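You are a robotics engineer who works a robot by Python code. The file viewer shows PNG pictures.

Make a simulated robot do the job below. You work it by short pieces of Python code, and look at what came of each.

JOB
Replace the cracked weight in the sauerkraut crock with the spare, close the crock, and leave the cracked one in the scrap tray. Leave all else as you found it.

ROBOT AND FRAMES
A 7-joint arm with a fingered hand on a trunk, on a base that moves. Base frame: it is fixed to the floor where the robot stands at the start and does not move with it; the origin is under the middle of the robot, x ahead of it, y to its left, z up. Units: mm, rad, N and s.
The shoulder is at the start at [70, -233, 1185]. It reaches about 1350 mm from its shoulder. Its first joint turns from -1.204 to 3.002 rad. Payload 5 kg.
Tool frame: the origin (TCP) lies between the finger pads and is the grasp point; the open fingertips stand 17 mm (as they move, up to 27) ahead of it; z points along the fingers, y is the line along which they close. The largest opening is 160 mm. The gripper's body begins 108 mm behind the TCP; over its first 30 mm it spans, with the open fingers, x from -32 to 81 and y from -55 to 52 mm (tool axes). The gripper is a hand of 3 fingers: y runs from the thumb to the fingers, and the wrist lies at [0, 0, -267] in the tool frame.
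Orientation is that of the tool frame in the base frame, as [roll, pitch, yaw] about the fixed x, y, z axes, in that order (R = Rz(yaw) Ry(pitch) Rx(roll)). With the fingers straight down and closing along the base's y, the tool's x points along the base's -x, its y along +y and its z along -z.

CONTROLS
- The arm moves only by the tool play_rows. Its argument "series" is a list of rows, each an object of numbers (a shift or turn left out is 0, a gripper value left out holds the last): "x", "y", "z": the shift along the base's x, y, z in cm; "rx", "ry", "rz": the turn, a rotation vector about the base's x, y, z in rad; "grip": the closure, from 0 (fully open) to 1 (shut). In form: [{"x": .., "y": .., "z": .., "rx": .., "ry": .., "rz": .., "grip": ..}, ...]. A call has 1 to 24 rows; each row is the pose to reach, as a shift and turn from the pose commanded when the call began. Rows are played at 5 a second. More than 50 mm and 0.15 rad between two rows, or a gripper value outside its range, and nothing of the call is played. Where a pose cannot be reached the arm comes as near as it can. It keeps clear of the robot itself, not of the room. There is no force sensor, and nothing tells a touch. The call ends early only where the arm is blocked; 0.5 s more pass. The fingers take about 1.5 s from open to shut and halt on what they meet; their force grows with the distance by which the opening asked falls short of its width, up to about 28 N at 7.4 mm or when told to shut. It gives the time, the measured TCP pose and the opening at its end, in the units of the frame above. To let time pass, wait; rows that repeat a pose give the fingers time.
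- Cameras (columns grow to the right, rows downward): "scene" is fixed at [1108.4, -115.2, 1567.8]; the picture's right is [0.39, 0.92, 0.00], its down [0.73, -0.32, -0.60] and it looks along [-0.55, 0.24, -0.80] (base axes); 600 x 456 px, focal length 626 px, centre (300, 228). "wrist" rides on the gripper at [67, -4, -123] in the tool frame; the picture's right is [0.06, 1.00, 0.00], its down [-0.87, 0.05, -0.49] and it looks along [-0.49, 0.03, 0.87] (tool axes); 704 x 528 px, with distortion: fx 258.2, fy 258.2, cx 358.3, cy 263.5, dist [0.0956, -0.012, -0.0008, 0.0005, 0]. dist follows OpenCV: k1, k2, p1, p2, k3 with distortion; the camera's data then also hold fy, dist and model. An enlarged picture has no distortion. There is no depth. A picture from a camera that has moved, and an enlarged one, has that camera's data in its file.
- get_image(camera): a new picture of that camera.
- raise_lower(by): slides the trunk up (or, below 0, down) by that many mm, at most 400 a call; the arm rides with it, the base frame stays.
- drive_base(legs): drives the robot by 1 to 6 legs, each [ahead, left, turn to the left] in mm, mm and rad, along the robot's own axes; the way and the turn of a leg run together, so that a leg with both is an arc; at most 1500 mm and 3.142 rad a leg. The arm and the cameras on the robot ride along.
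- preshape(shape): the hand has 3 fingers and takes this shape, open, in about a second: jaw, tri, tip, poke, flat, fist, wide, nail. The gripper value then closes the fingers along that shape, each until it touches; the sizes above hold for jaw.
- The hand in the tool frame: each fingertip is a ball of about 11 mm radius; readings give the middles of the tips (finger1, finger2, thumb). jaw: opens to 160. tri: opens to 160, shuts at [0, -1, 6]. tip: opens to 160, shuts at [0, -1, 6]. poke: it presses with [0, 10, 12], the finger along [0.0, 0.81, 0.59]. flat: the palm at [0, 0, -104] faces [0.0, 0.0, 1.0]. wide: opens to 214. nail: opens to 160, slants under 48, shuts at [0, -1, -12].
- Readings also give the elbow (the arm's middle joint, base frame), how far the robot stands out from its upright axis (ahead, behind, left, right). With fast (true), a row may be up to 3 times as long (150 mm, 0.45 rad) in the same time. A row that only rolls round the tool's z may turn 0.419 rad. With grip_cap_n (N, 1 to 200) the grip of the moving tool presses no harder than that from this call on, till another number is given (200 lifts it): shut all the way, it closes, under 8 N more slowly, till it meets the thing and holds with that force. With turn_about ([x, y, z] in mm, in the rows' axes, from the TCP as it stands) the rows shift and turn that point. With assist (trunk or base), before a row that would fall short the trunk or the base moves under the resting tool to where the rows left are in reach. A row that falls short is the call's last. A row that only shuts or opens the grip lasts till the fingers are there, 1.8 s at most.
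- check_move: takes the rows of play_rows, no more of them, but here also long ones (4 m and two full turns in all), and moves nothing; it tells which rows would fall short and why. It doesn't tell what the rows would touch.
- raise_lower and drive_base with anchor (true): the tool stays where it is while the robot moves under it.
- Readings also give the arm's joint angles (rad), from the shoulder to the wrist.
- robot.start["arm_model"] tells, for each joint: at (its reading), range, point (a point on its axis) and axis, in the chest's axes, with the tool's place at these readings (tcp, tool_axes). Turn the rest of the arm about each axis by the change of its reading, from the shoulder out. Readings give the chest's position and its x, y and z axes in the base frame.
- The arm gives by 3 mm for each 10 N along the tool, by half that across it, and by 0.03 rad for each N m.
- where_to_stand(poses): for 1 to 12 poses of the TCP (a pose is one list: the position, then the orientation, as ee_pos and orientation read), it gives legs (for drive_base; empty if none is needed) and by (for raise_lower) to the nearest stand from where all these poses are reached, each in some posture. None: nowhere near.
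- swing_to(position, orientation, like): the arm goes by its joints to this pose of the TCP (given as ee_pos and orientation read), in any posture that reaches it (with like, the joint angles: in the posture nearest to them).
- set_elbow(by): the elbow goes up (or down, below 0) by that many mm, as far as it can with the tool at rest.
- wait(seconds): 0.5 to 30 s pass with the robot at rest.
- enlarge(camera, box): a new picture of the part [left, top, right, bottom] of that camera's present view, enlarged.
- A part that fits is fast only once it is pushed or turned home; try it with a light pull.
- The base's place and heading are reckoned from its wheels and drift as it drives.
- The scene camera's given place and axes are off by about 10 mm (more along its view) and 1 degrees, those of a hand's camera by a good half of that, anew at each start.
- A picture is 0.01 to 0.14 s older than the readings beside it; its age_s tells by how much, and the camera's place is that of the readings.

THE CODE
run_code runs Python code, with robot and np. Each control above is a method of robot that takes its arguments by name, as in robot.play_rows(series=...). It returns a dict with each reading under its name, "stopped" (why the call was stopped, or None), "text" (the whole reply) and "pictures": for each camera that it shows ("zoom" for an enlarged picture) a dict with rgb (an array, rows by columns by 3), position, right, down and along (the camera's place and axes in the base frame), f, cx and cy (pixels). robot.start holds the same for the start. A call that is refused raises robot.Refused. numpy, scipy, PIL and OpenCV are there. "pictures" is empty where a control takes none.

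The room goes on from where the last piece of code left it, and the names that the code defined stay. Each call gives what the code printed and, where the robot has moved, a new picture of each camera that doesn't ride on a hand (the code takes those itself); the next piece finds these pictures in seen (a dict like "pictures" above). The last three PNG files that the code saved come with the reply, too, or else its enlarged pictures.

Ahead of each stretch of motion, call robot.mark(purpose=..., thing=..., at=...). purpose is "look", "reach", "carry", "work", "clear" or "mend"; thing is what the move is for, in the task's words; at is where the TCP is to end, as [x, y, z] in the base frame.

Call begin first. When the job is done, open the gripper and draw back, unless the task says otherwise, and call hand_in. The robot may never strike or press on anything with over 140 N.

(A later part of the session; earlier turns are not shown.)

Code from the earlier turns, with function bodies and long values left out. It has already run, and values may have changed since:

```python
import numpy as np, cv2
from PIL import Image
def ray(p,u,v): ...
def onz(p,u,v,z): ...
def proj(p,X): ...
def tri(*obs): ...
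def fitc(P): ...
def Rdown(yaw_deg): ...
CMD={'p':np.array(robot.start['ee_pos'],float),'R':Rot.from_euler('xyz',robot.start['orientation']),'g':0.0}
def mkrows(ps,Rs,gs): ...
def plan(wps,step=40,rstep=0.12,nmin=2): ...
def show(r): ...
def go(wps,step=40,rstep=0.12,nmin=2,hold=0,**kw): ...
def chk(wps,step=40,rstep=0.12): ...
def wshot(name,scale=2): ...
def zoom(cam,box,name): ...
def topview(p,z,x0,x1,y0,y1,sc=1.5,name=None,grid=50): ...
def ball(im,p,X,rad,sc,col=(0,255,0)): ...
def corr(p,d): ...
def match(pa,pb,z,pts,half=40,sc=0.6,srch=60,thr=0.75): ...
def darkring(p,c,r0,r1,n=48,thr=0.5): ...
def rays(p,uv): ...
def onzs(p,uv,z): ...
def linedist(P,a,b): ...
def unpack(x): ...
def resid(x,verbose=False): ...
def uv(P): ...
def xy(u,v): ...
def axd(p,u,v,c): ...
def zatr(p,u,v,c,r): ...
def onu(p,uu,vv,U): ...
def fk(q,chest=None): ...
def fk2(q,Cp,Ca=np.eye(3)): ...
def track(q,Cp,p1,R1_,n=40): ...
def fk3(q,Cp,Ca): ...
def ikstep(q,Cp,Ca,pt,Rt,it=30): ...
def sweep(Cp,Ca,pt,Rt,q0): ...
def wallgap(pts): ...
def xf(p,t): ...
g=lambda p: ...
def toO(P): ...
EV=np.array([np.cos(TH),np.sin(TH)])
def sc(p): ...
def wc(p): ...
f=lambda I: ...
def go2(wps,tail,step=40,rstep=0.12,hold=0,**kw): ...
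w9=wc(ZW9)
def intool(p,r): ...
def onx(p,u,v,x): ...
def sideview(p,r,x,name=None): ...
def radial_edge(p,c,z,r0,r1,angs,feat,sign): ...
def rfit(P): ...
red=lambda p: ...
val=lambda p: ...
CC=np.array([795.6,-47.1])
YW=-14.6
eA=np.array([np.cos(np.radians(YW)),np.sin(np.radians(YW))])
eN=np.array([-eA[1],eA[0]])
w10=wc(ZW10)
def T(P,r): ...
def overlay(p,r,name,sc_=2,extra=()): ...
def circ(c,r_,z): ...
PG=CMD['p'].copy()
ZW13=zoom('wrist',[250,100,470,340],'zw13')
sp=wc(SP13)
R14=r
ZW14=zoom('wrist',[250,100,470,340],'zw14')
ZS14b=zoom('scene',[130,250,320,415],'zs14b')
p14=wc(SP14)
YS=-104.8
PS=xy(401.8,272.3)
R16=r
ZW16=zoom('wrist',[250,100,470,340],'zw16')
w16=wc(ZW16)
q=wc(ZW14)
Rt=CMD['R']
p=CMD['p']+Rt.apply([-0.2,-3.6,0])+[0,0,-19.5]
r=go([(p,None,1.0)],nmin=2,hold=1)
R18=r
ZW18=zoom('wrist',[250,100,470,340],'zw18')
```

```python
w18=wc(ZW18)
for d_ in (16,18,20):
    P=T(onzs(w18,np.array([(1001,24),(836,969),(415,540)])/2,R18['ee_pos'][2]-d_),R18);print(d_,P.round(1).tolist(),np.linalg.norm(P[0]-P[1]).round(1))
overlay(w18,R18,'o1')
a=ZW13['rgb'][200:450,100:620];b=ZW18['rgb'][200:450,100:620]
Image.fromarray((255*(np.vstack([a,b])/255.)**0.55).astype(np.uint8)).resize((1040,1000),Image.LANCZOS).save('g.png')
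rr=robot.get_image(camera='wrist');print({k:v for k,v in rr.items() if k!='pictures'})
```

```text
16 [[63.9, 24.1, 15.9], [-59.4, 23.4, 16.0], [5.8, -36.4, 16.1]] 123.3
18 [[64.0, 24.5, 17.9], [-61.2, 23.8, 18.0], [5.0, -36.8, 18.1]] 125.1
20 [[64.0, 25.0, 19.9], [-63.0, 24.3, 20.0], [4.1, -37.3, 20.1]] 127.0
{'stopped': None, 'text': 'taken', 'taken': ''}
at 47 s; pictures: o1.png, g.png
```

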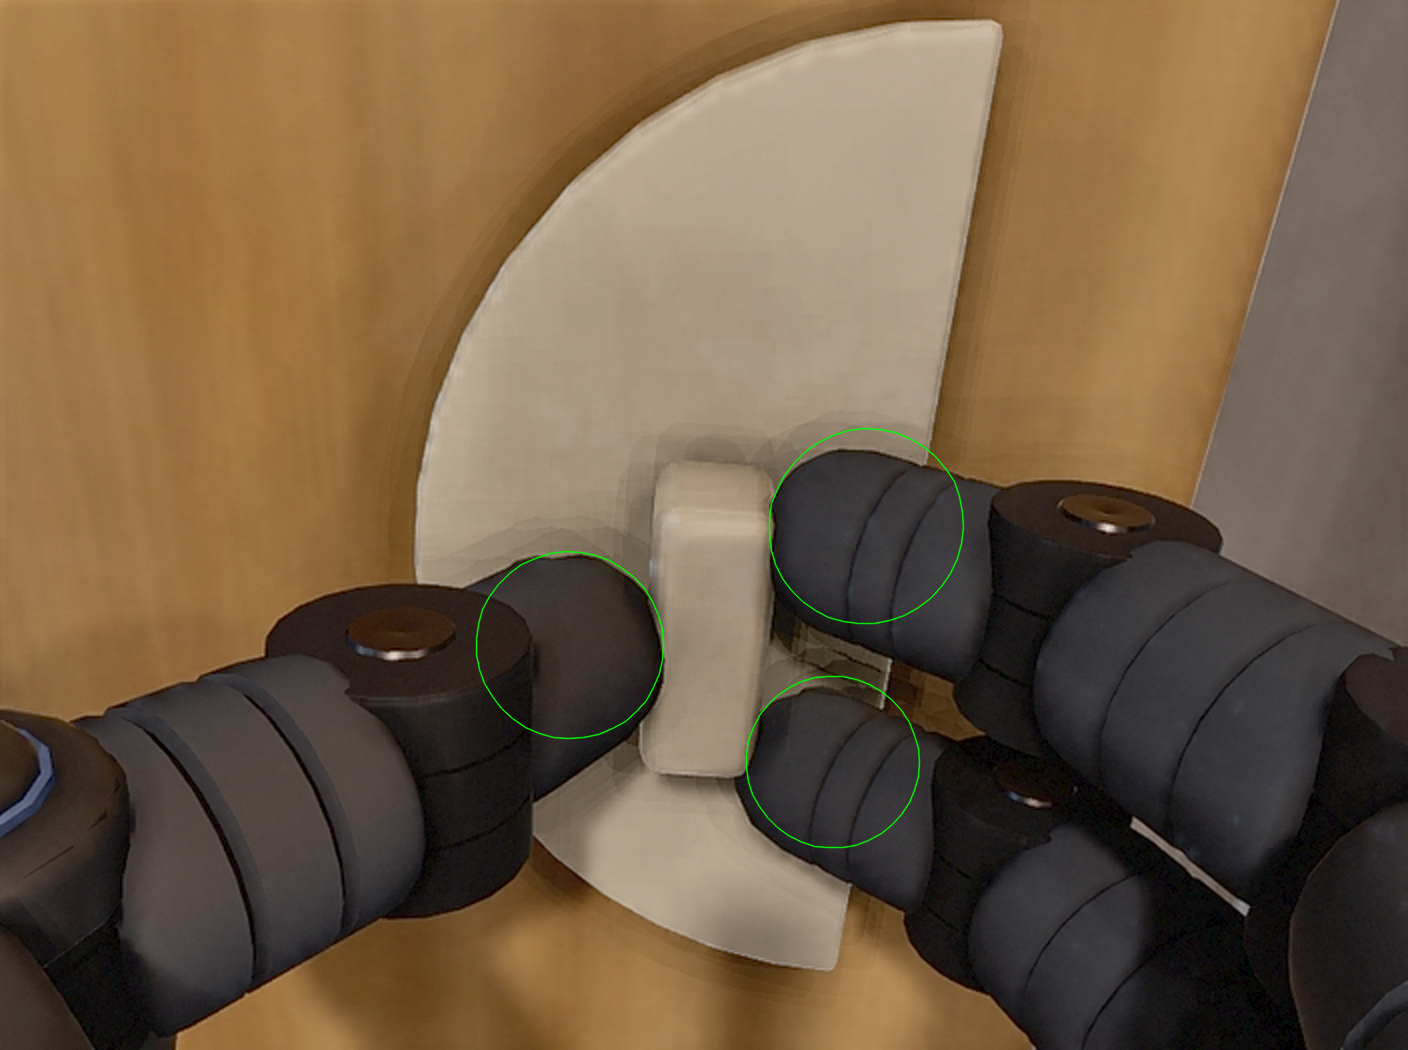

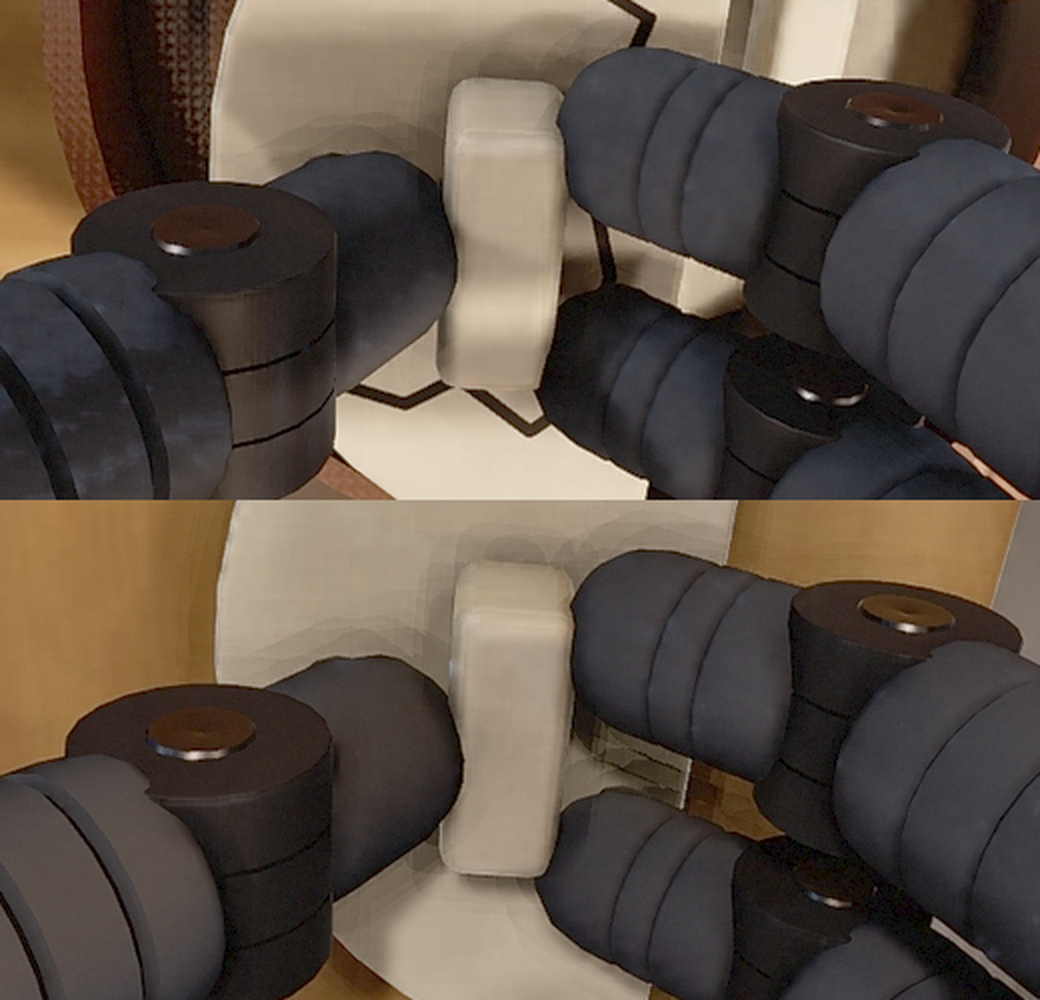

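```python
robot.mark(purpose='carry',thing='spare weight',at=[790,-71,926])
p=CMD['p'].copy()
r=go([(p+[0,0,12],None,None),(p+np.r_[-8*EV,34],None,None)],step=13)
R19=r;ZW19=zoom('wrist',[250,100,470,340],'zw19')
```

```text
{'stopped': None, 'time_s': 48.3, 'ee_pos': [781.8, -334.3, 849.1], 'orientation': [-3.141, 0.001, 1.313], 'width': 16.5, 'fingertips': [[15.3, 15.8, 4.4], [-15.5, 16.0, 4.7], [-0.1, -16.2, 1.9]], 'joint angles': [1.984, 0.84, -2.192, 1.56, -1.265, 0.267, 2.162], 'elbow': [364.3, -368.0, 1326.8]}
rows 4 cmd [ 781.3 -334.5  849.5]
at 48 s; pictures: scene, zw19.png
```

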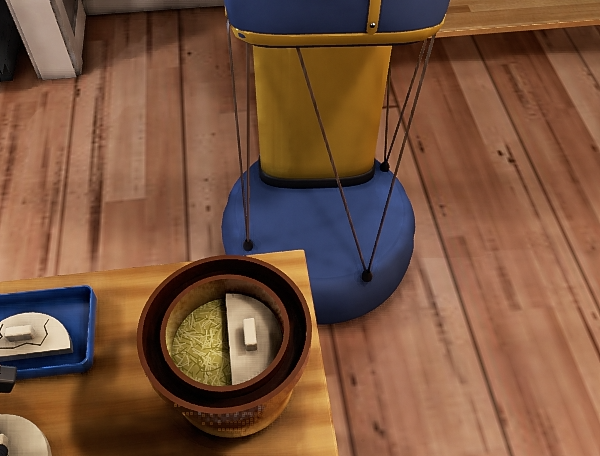

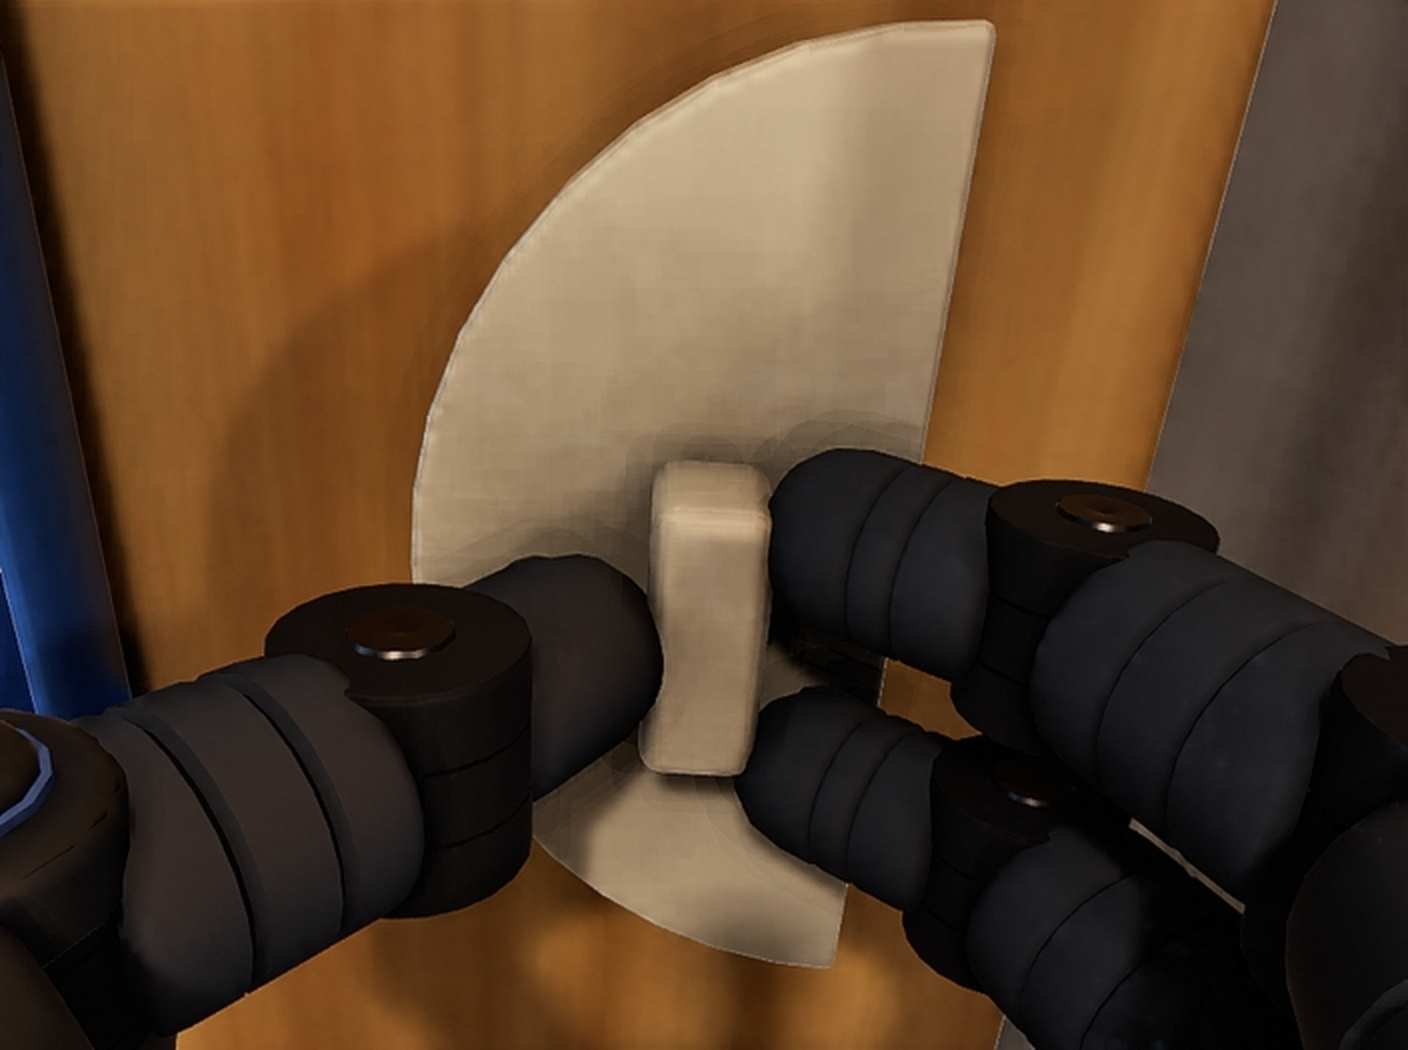

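```python
PI=PG[:2]+1.4*eA
WP=[((*xy(375,243),925),Rdown(YS+18),None),((*xy(300,218),995),Rdown(YS+50),None),((*xy(190,203),1002),Rdown(YW-8),None),((*PI,984),Rdown(YW),None)]
r=go2(WP,[((*PI,977),None)],step=33,rstep=0.115)
R20=r;W20=wshot('w20');ZW20=zoom('wrist',[250,100,470,340],'zw20');ZS20=zoom('scene',[130,250,320,415],'zs20')
```

```text
{'stopped': None, 'time_s': 51.9, 'ee_pos': [790.7, -71.3, 978.5], 'orientation': [3.141, 0.001, 2.882], 'width': 16.4, 'fingertips': [[15.3, 15.8, 4.4], [-15.5, 16.0, 4.7], [-0.1, -16.2, 1.9]], 'joint angles': [2.21, 0.599, -2.171, 1.883, -1.211, 0.421, 1.119], 'elbow': [426.9, -276.7, 1455.1]}
rows 16 cmd [790.4 -70.8 977. ]
at 52 s; pictures: scene, w20.png, zw20.png, zs20.png
```

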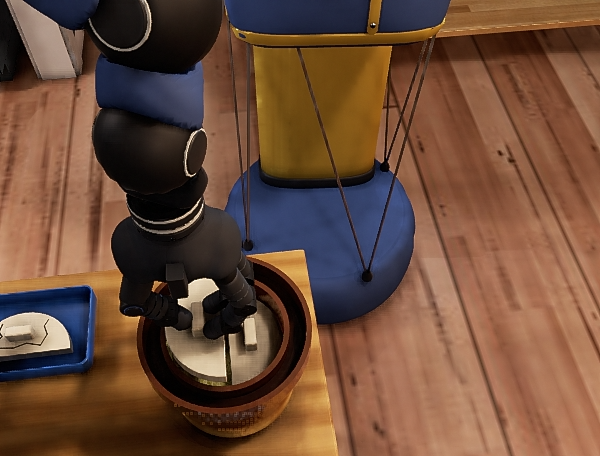

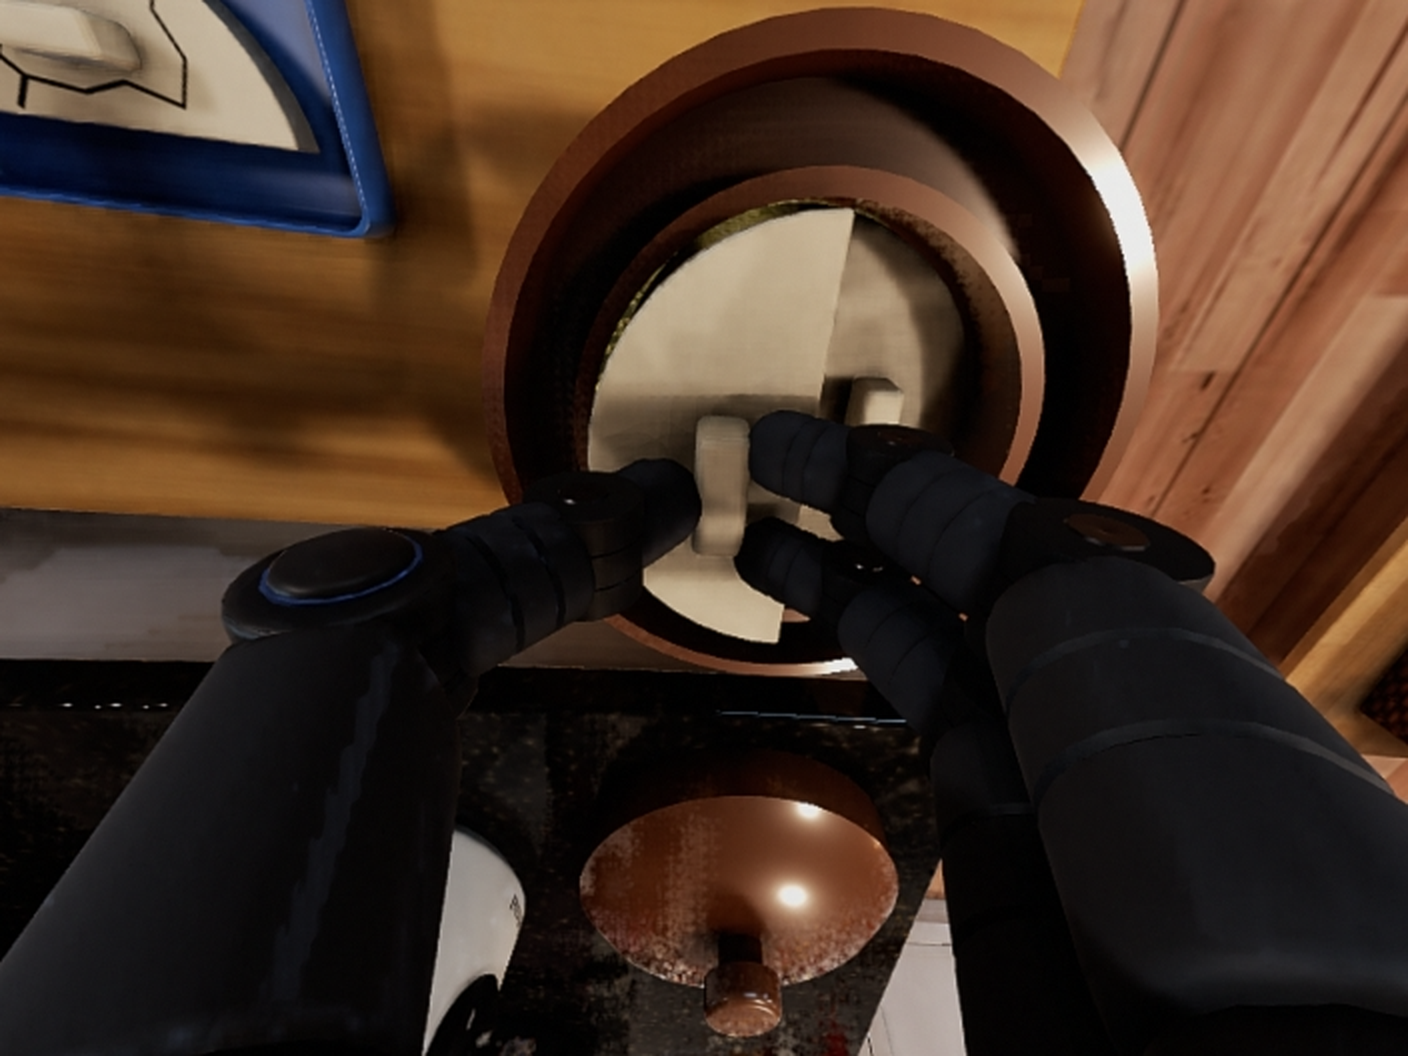

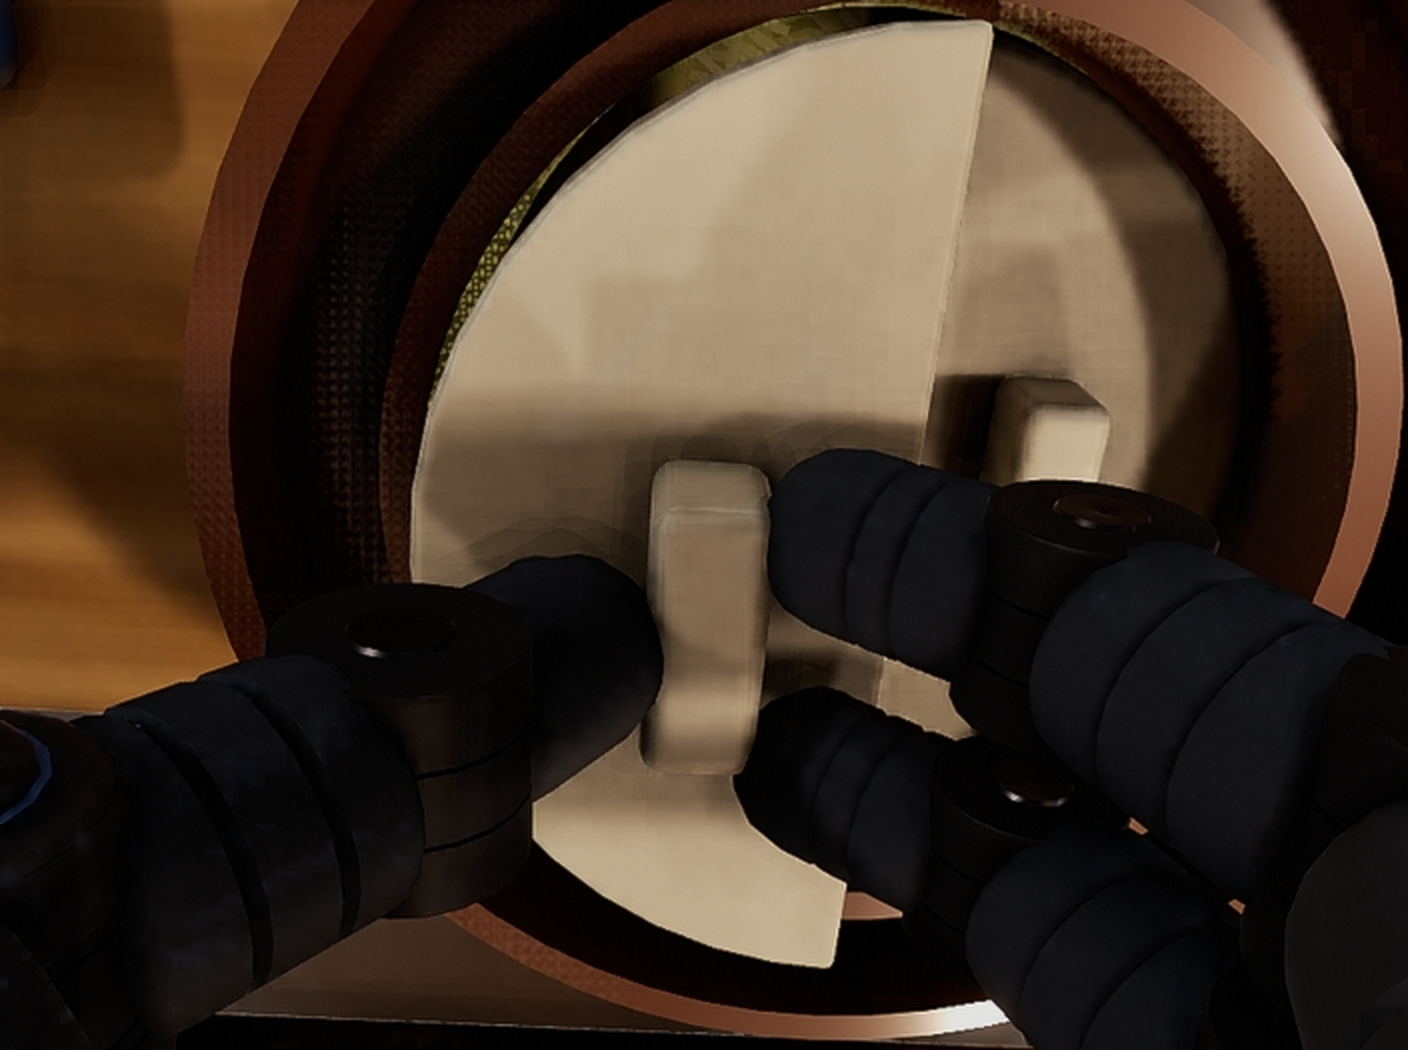

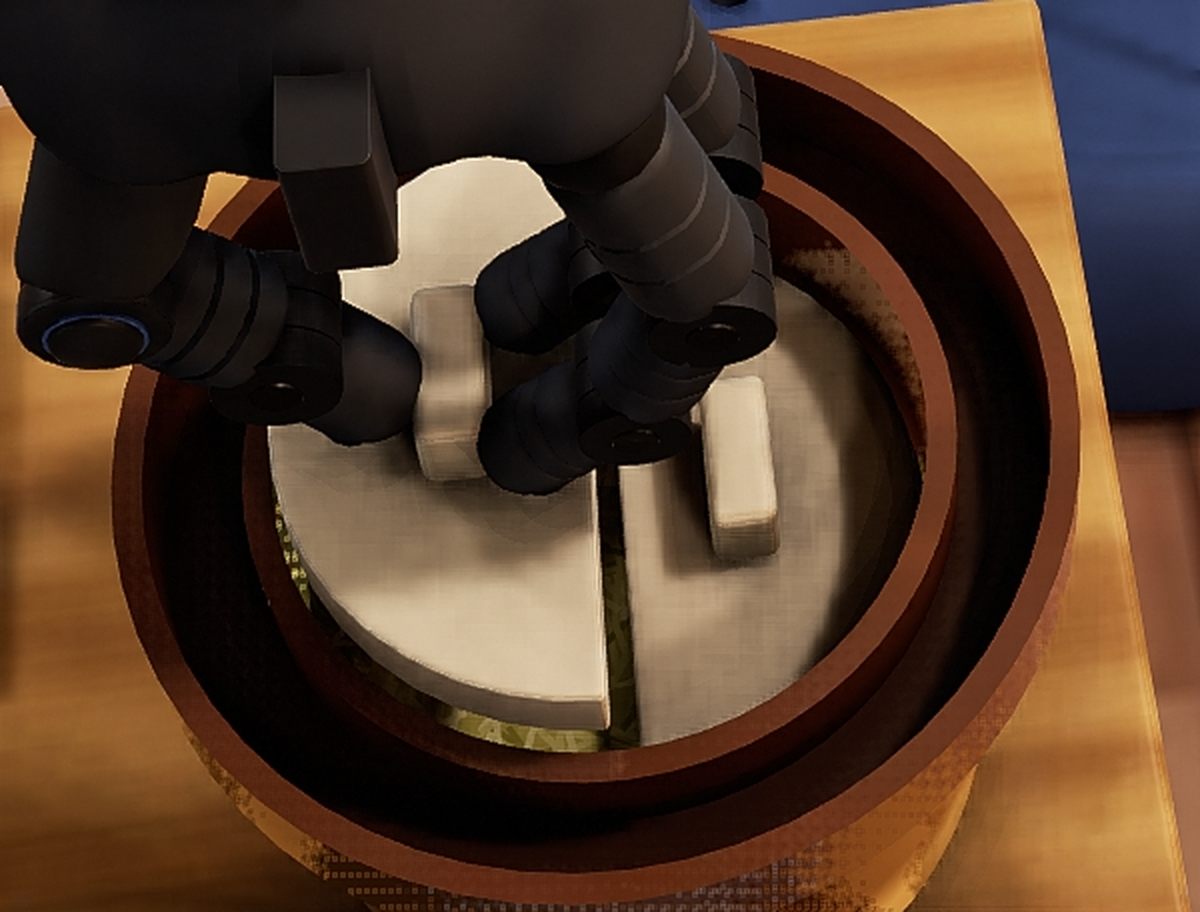

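```python
w20=wc(ZW20);s20=sc(ZS20)
def AN(P,c=CC): P=np.atleast_2d(P)[:,:2]-c;return np.c_[P@eA,P@eN]
zt_=R20['ee_pos'][2]-18.5
lw=radial_edge(w20,CC,936.5,68,76,list(range(-10,170,5)),val(w20),-1);print('lip outer (wrist)',rfit(onzs(w20,lw,936.5)))
rw=radial_edge(wc(W20),CC,940.5,87,95,list(range(60,270,5)),val(W20),1);print('rim (wrist)',rfit(onzs(wc(W20),rw,940.5)))
P=onzs(w20,np.array([(993,23),(833,968),(923,460),(411,540),(500,265),(640,118),(810,42),(600,893),(720,947)])/2,zt_)
print('spare wrist',AN(P).round(1).tolist(),np.linalg.norm(P[:,:2]-CC,axis=1))
print('corner',tri((w20,833/2,968/2),(s20,607/2,698/2)))
P=onzs(s20,np.array([(607,698),(595,475),(268,440),(305,565),(400,658),(500,692),(500,156)])/2,zt_)
print('spare scene',AN(P).round(1).tolist(),np.linalg.norm(P[:,:2]-CC,axis=1))
print('good edge scene',AN(onzs(s20,np.array([(619,470),(639,742)])/2,908.3)), AN(onzs(sc(ZS14b),np.array([(603,245),(639,742)])/2,908.3)))
print('good edge wrist',AN(onzs(w9,np.array([(412,230),(957,613)])/2,908)),AN(onzs(w10,np.array([(1020,5),(963,395),(873,935)])/2,908.3)))
```

```text
lip outer (wrist) ([797.14, -46.19], np.float64(72.02), np.float64(0.13), 16)
rim (wrist) ([797.05, -46.38], np.float64(91.13), np.float64(0.05), 40)
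spare wrist [[-61.8, -0.5], [63.2, -1.2], [-16.9, -0.3], [-3.0, -61.7], [-35.8, -50.1], [-51.1, -35.4], [-59.0, -18.6], [50.8, -37.2], [60.1, -18.8]] [61.8 63.2 16.9 61.7 61.6 62.1 61.9 62.9 62.9]
corner (array([857.3, -64.4, 959.1]), [0.2, 0.2])
spare scene [[64.5, -1.3], [18.6, -0.6], [2.8, -63.3], [30.3, -56.6], [51.5, -39.3], [60.7, -21.0], [-56.1, -15.3]] [64.5 18.6 63.4 64.2 64.8 64.2 58.1]
good edge scene [[-7.6  1.7]
 [52.8  1.6]] [[-62.3   1.9]
 [ 52.8   1.6]]
good edge wrist [[-62.2   1.6]
 [ 63.3   3. ]] [[-54.2   2.3]
 [-15.1   2.8]
 [ 60.7   2.2]]
at 52 s; pictures: none, as the robot has not moved
```

```python
p=CMD['p']+np.r_[0.7*eN-0.3*eA,0]
r=go([(p+[0,0,-6],Rdown(YW+0.25),None),(p+[0,0,-32],None,None)],step=8)
R21=r;ZW21=zoom('wrist',[250,100,470,340],'zw21');ZS21=zoom('scene',[150,275,290,385],'zs21')
```

```text
{'stopped': None, 'time_s': 53.5, 'ee_pos': [790.4, -70.8, 946.2], 'orientation': [3.137, 0.003, 2.892], 'width': 16.4, 'fingertips': [[15.3, 15.8, 4.4], [-15.5, 16.0, 4.7], [-0.1, -16.2, 1.9]], 'joint angles': [2.166, 0.602, -2.175, 1.894, -1.19, 0.375, 1.122], 'elbow': [433.9, -282.7, 1439.6]}
rows 6 cmd [790.3 -70.1 945. ]
at 54 s; pictures: scene, zw21.png, zs21.png
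```

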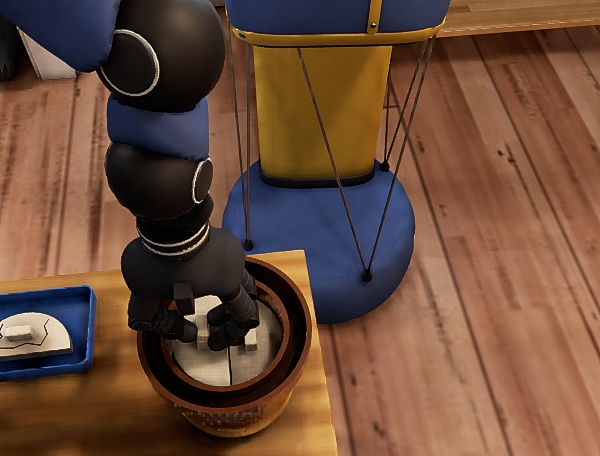

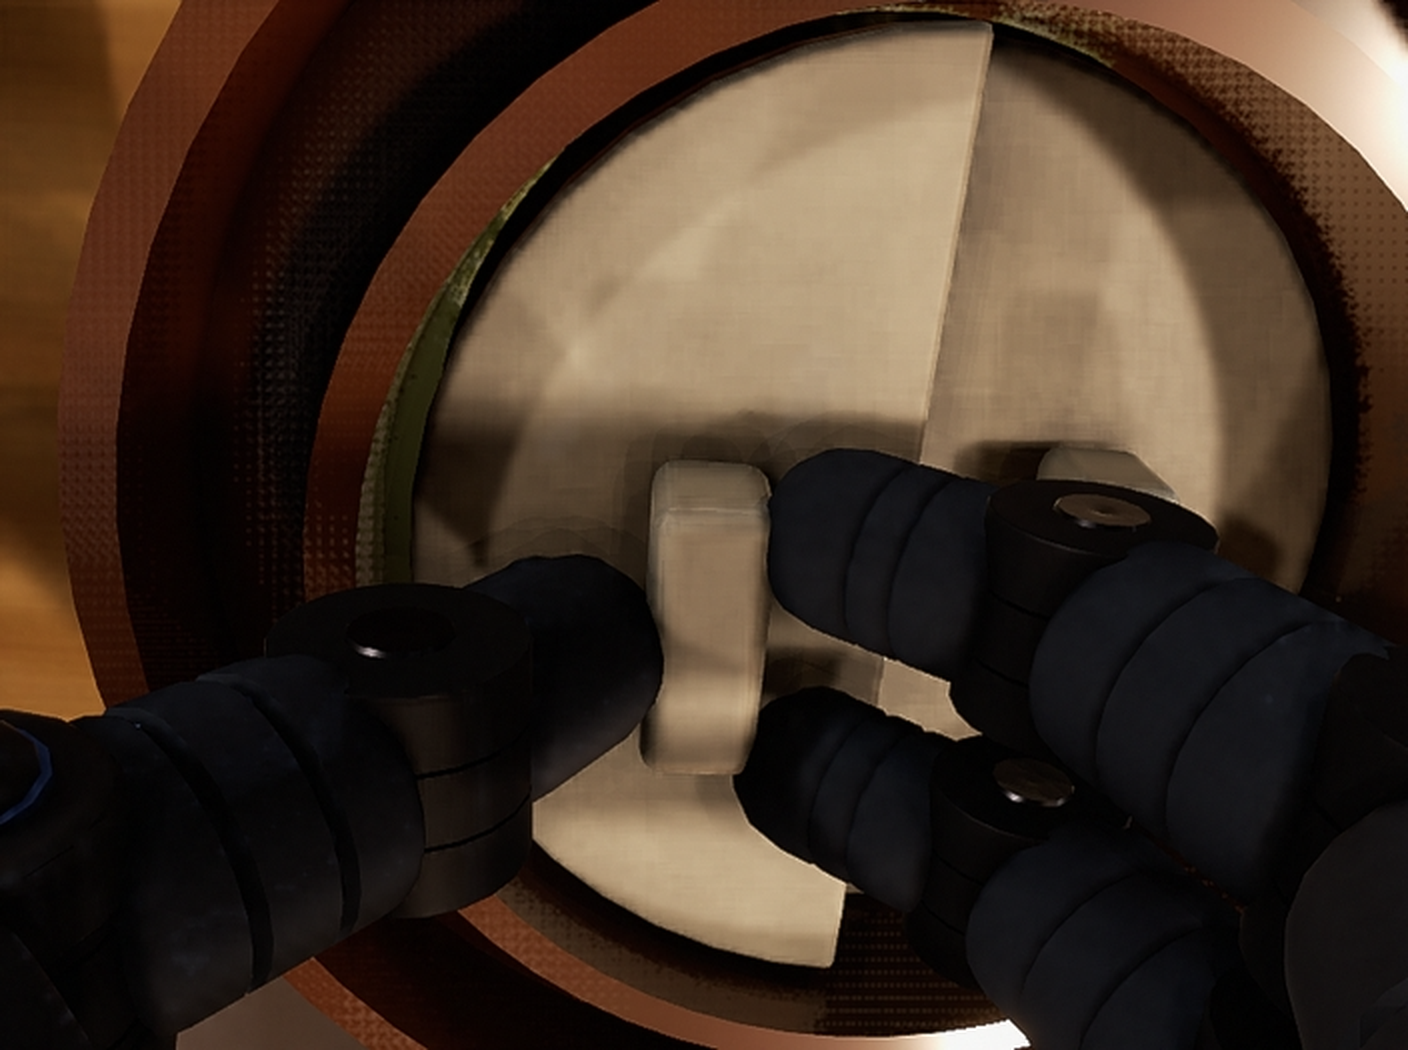

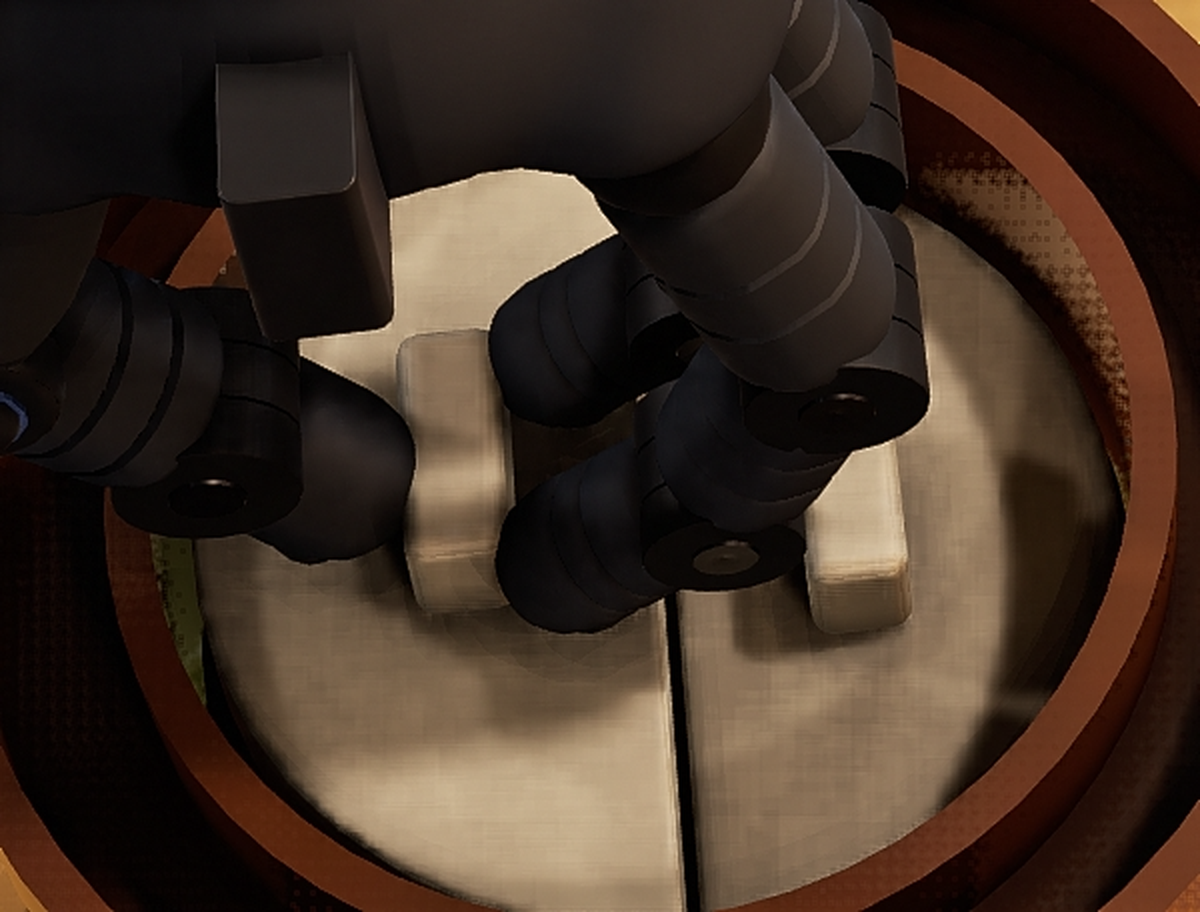

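```python
s21=sc(ZS21)
a=AN(onzs(s21,np.array([(667,610),(686,908)])/2,913.7));b=AN(onzs(s21,np.array([(678,600),(699,908)])/2,908.3));print(a,b)
gap=(b[:,1]-a[:,1]).min();print('gap',gap)
if gap>0.7:
    p=CMD['p']+np.r_[-max(0,1.8-gap)*eN,0]
    r=go([(p+[0,0,-4],None,None),(p+[0,0,-21],None,None)],step=6)
    R22=r;ZW22=zoom('wrist',[250,100,470,340],'zw22');ZS22=zoom('scene',[150,275,290,385],'zs22')
```

```text
[[11.9  0.4]
 [55.  -0. ]] [[ 8.1  1.8]
 [53.1  1.4]]
gap 1.3501216289198419
{'stopped': None, 'time_s': 54.7, 'ee_pos': [790.3, -70.0, 927.2], 'orientation': [3.137, 0.003, 2.892], 'width': 16.4, 'fingertips': [[15.3, 15.8, 4.4], [-15.5, 16.0, 4.7], [-0.1, -16.2, 1.9]], 'joint angles': [2.14, 0.606, -2.176, 1.897, -1.178, 0.347, 1.127], 'elbow': [439.2, -285.8, 1423.2]}
rows 5 cmd [790.1 -70.5 924. ]
at 55 s; pictures: scene, zw22.png, zs22.png
```

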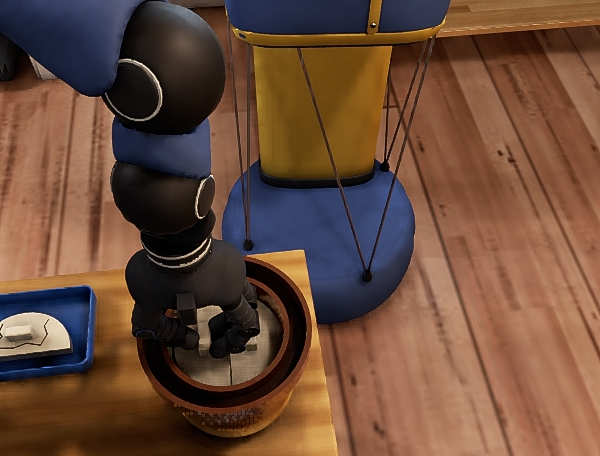

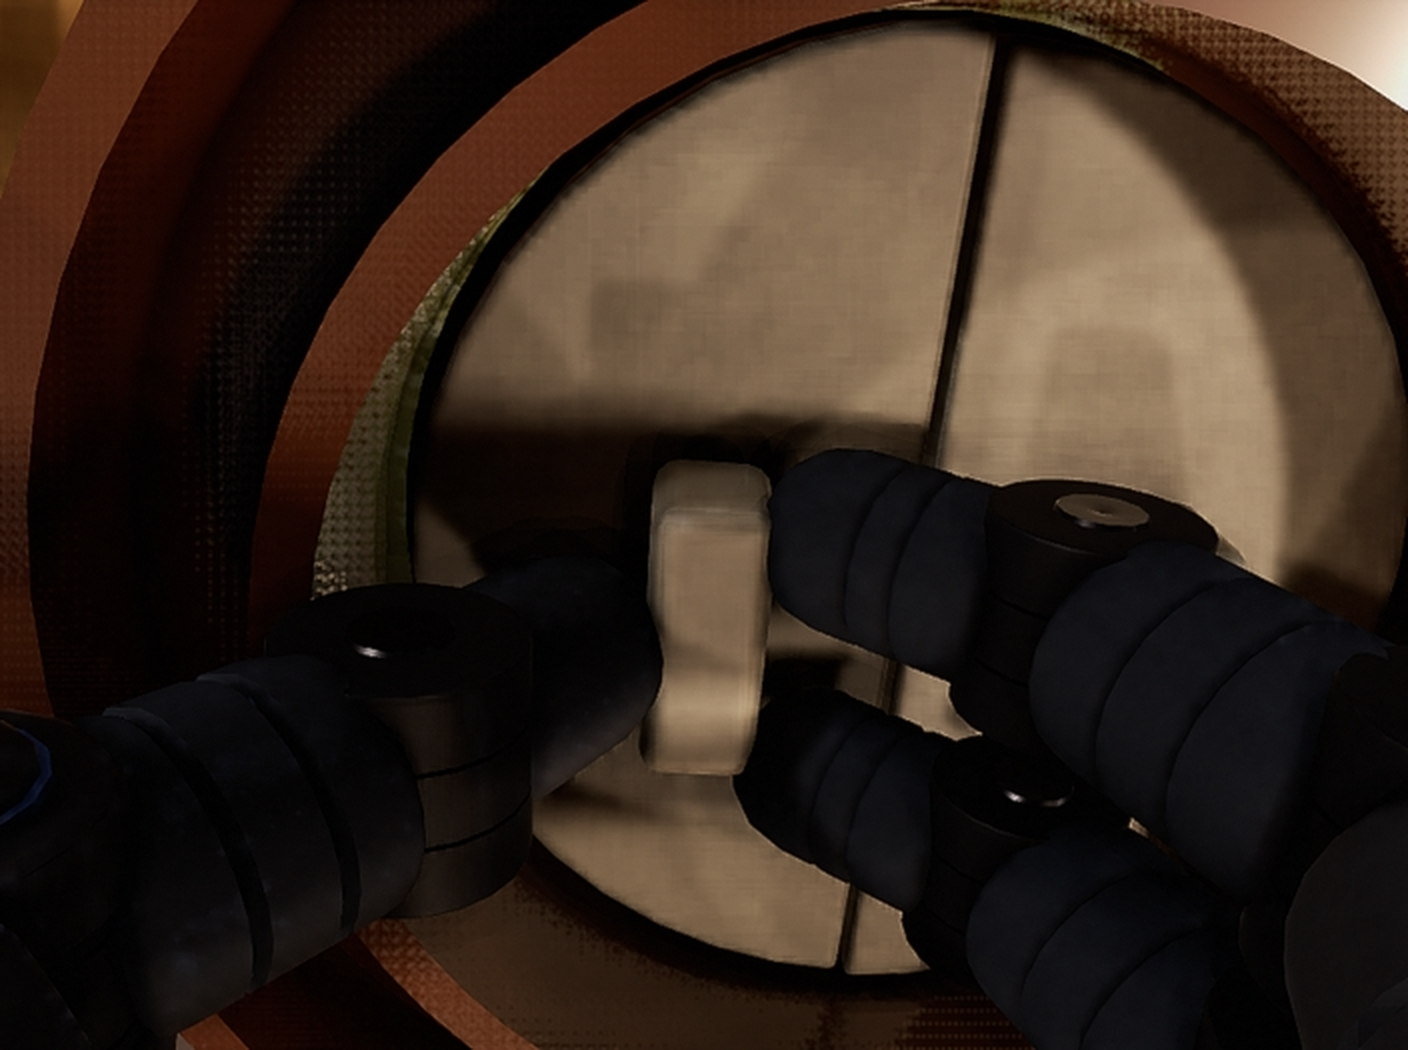

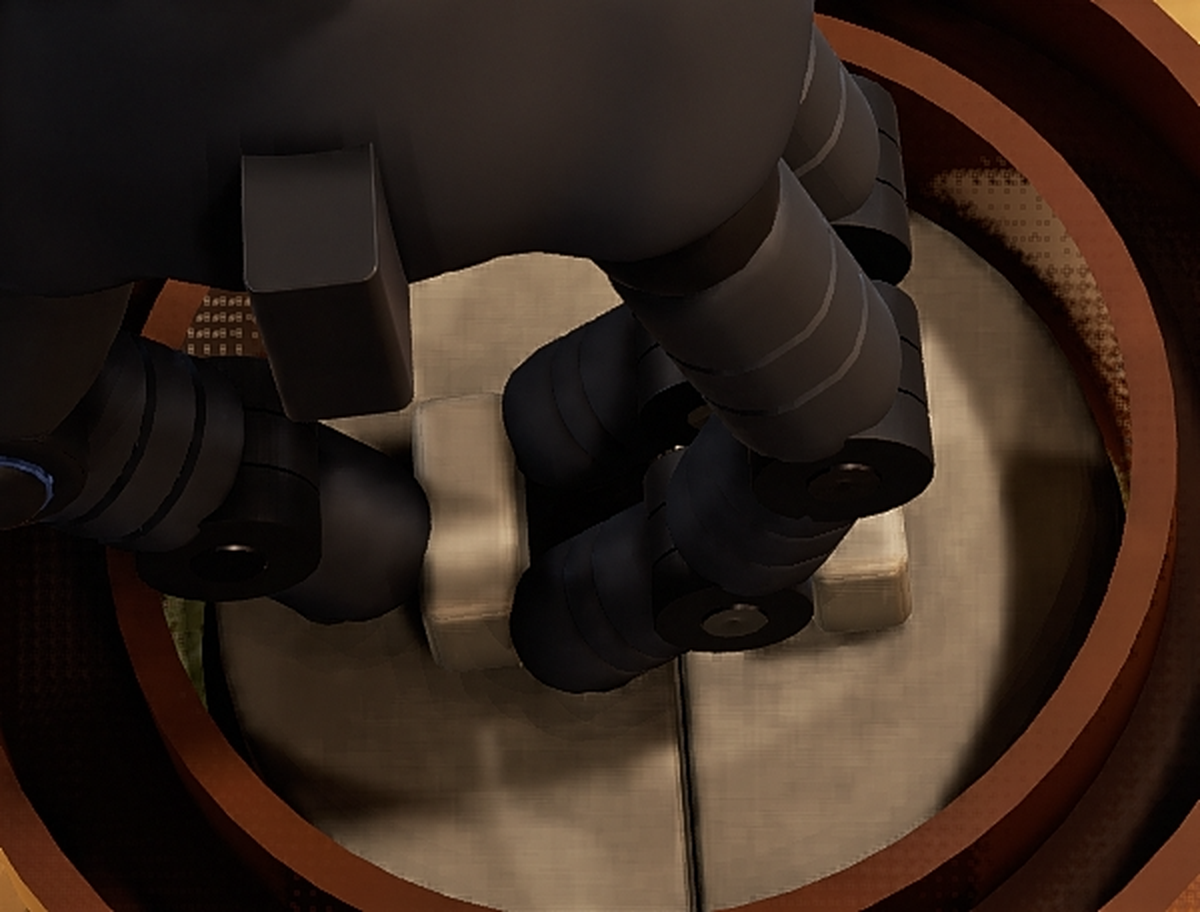

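```python
p=CMD['p'].copy()
robot.mark(purpose='clear',thing='spare weight',at=[float(p[0]),float(p[1]),1000])
r=go([(p+[0,0,1],None,0.878)],nmin=2)
ZW23=zoom('wrist',[250,100,470,340],'zw23');print(r['fingertips'])
if r['fingertips'][0][1]-r['fingertips'][2][1]>37:
    r=go([(p+[0,0,28],None,None),(p+[0,0,76],None,0.8)],step=17)
    R24=r;W24=wshot('w24');ZW24=zoom('wrist',[250,70,530,330],'zw24');ZS24=zoom('scene',[130,250,320,415],'zs24')
```

```text
{'stopped': None, 'time_s': 55.6, 'ee_pos': [790.3, -69.9, 927.3], 'orientation': [3.137, 0.003, 2.892], 'width': 18.5, 'fingertips': [[14.7, 17.0, 5.0], [-14.7, 17.3, 5.6], [-0.6, -18.1, 2.9]], 'joint angles': [2.138, 0.606, -2.176, 1.897, -1.178, 0.347, 1.126], 'elbow': [439.2, -285.8, 1423.2]}
rows 2 cmd [790.1 -70.5 925. ]
[[14.7, 17.0, 5.0], [-14.7, 17.3, 5.6], [-0.6, -18.1, 2.9]]
at 56 s; pictures: scene, zw23.png
```

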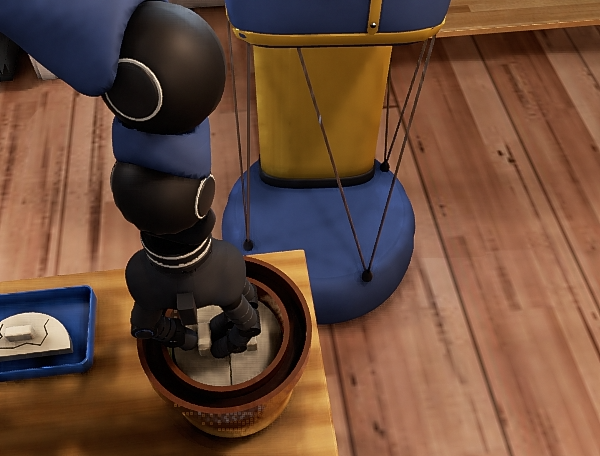

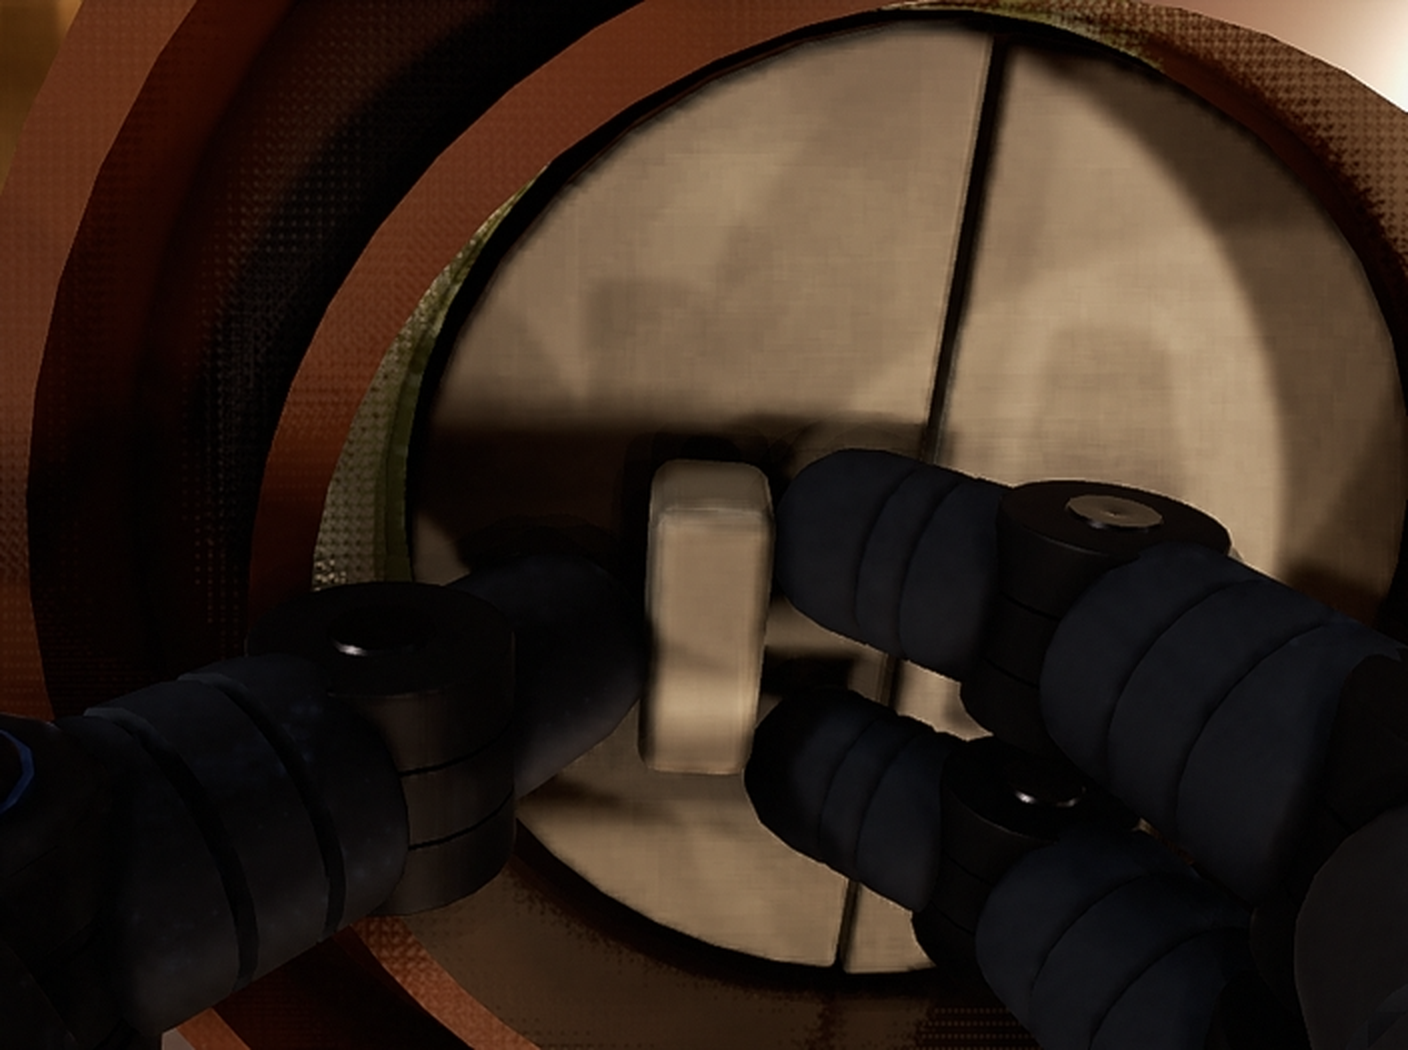

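```python
p=CMD['p']+np.r_[1.0*eN,0]
r=go([(p+[0,0,1],None,0.845)],nmin=2)
print(r['fingertips'])
if r['fingertips'][0][1]-r['fingertips'][2][1]>37:
    r=go([(p+[0,0,28],None,None),(p+[0,0,76],None,0.78)],step=17)
    R24=r;W24=wshot('w24');ZW24=zoom('wrist',[250,70,530,330],'zw24');ZS24=zoom('scene',[130,250,320,415],'zs24')
```

```text
{'stopped': None, 'time_s': 56.5, 'ee_pos': [789.8, -69.1, 927.8], 'orientation': [3.138, 0.003, 2.892], 'width': 24.8, 'fingertips': [[14.8, 20.1, 4.8], [-15.0, 20.2, 5.1], [0.2, -21.4, 3.3]], 'joint angles': [2.14, 0.604, -2.175, 1.895, -1.18, 0.349, 1.127], 'elbow': [441.1, -283.2, 1424.6]}
rows 2 cmd [790.4 -69.5 926. ]
[[14.8, 20.1, 4.8], [-15.0, 20.2, 5.1], [0.2, -21.4, 3.3]]
{'stopped': None, 'time_s': 58.1, 'ee_pos': [790.6, -70.3, 1001.8], 'orientation': [3.137, 0.003, 2.892], 'width': 35.3, 'fingertips': [[15.0, 28.0, 6.0], [-16.0, 28.2, 7.0], [-0.8, -30.2, 4.5]], 'joint angles': [2.224, 0.604, -2.142, 1.876, -1.25, 0.445, 1.098], 'elbow': [417.9, -279.0, 1460.3]}
rows 6 cmd [ 790.4  -69.5 1001. ]
at 58 s; pictures: scene, w24.png, zw24.png, zs24.png
```

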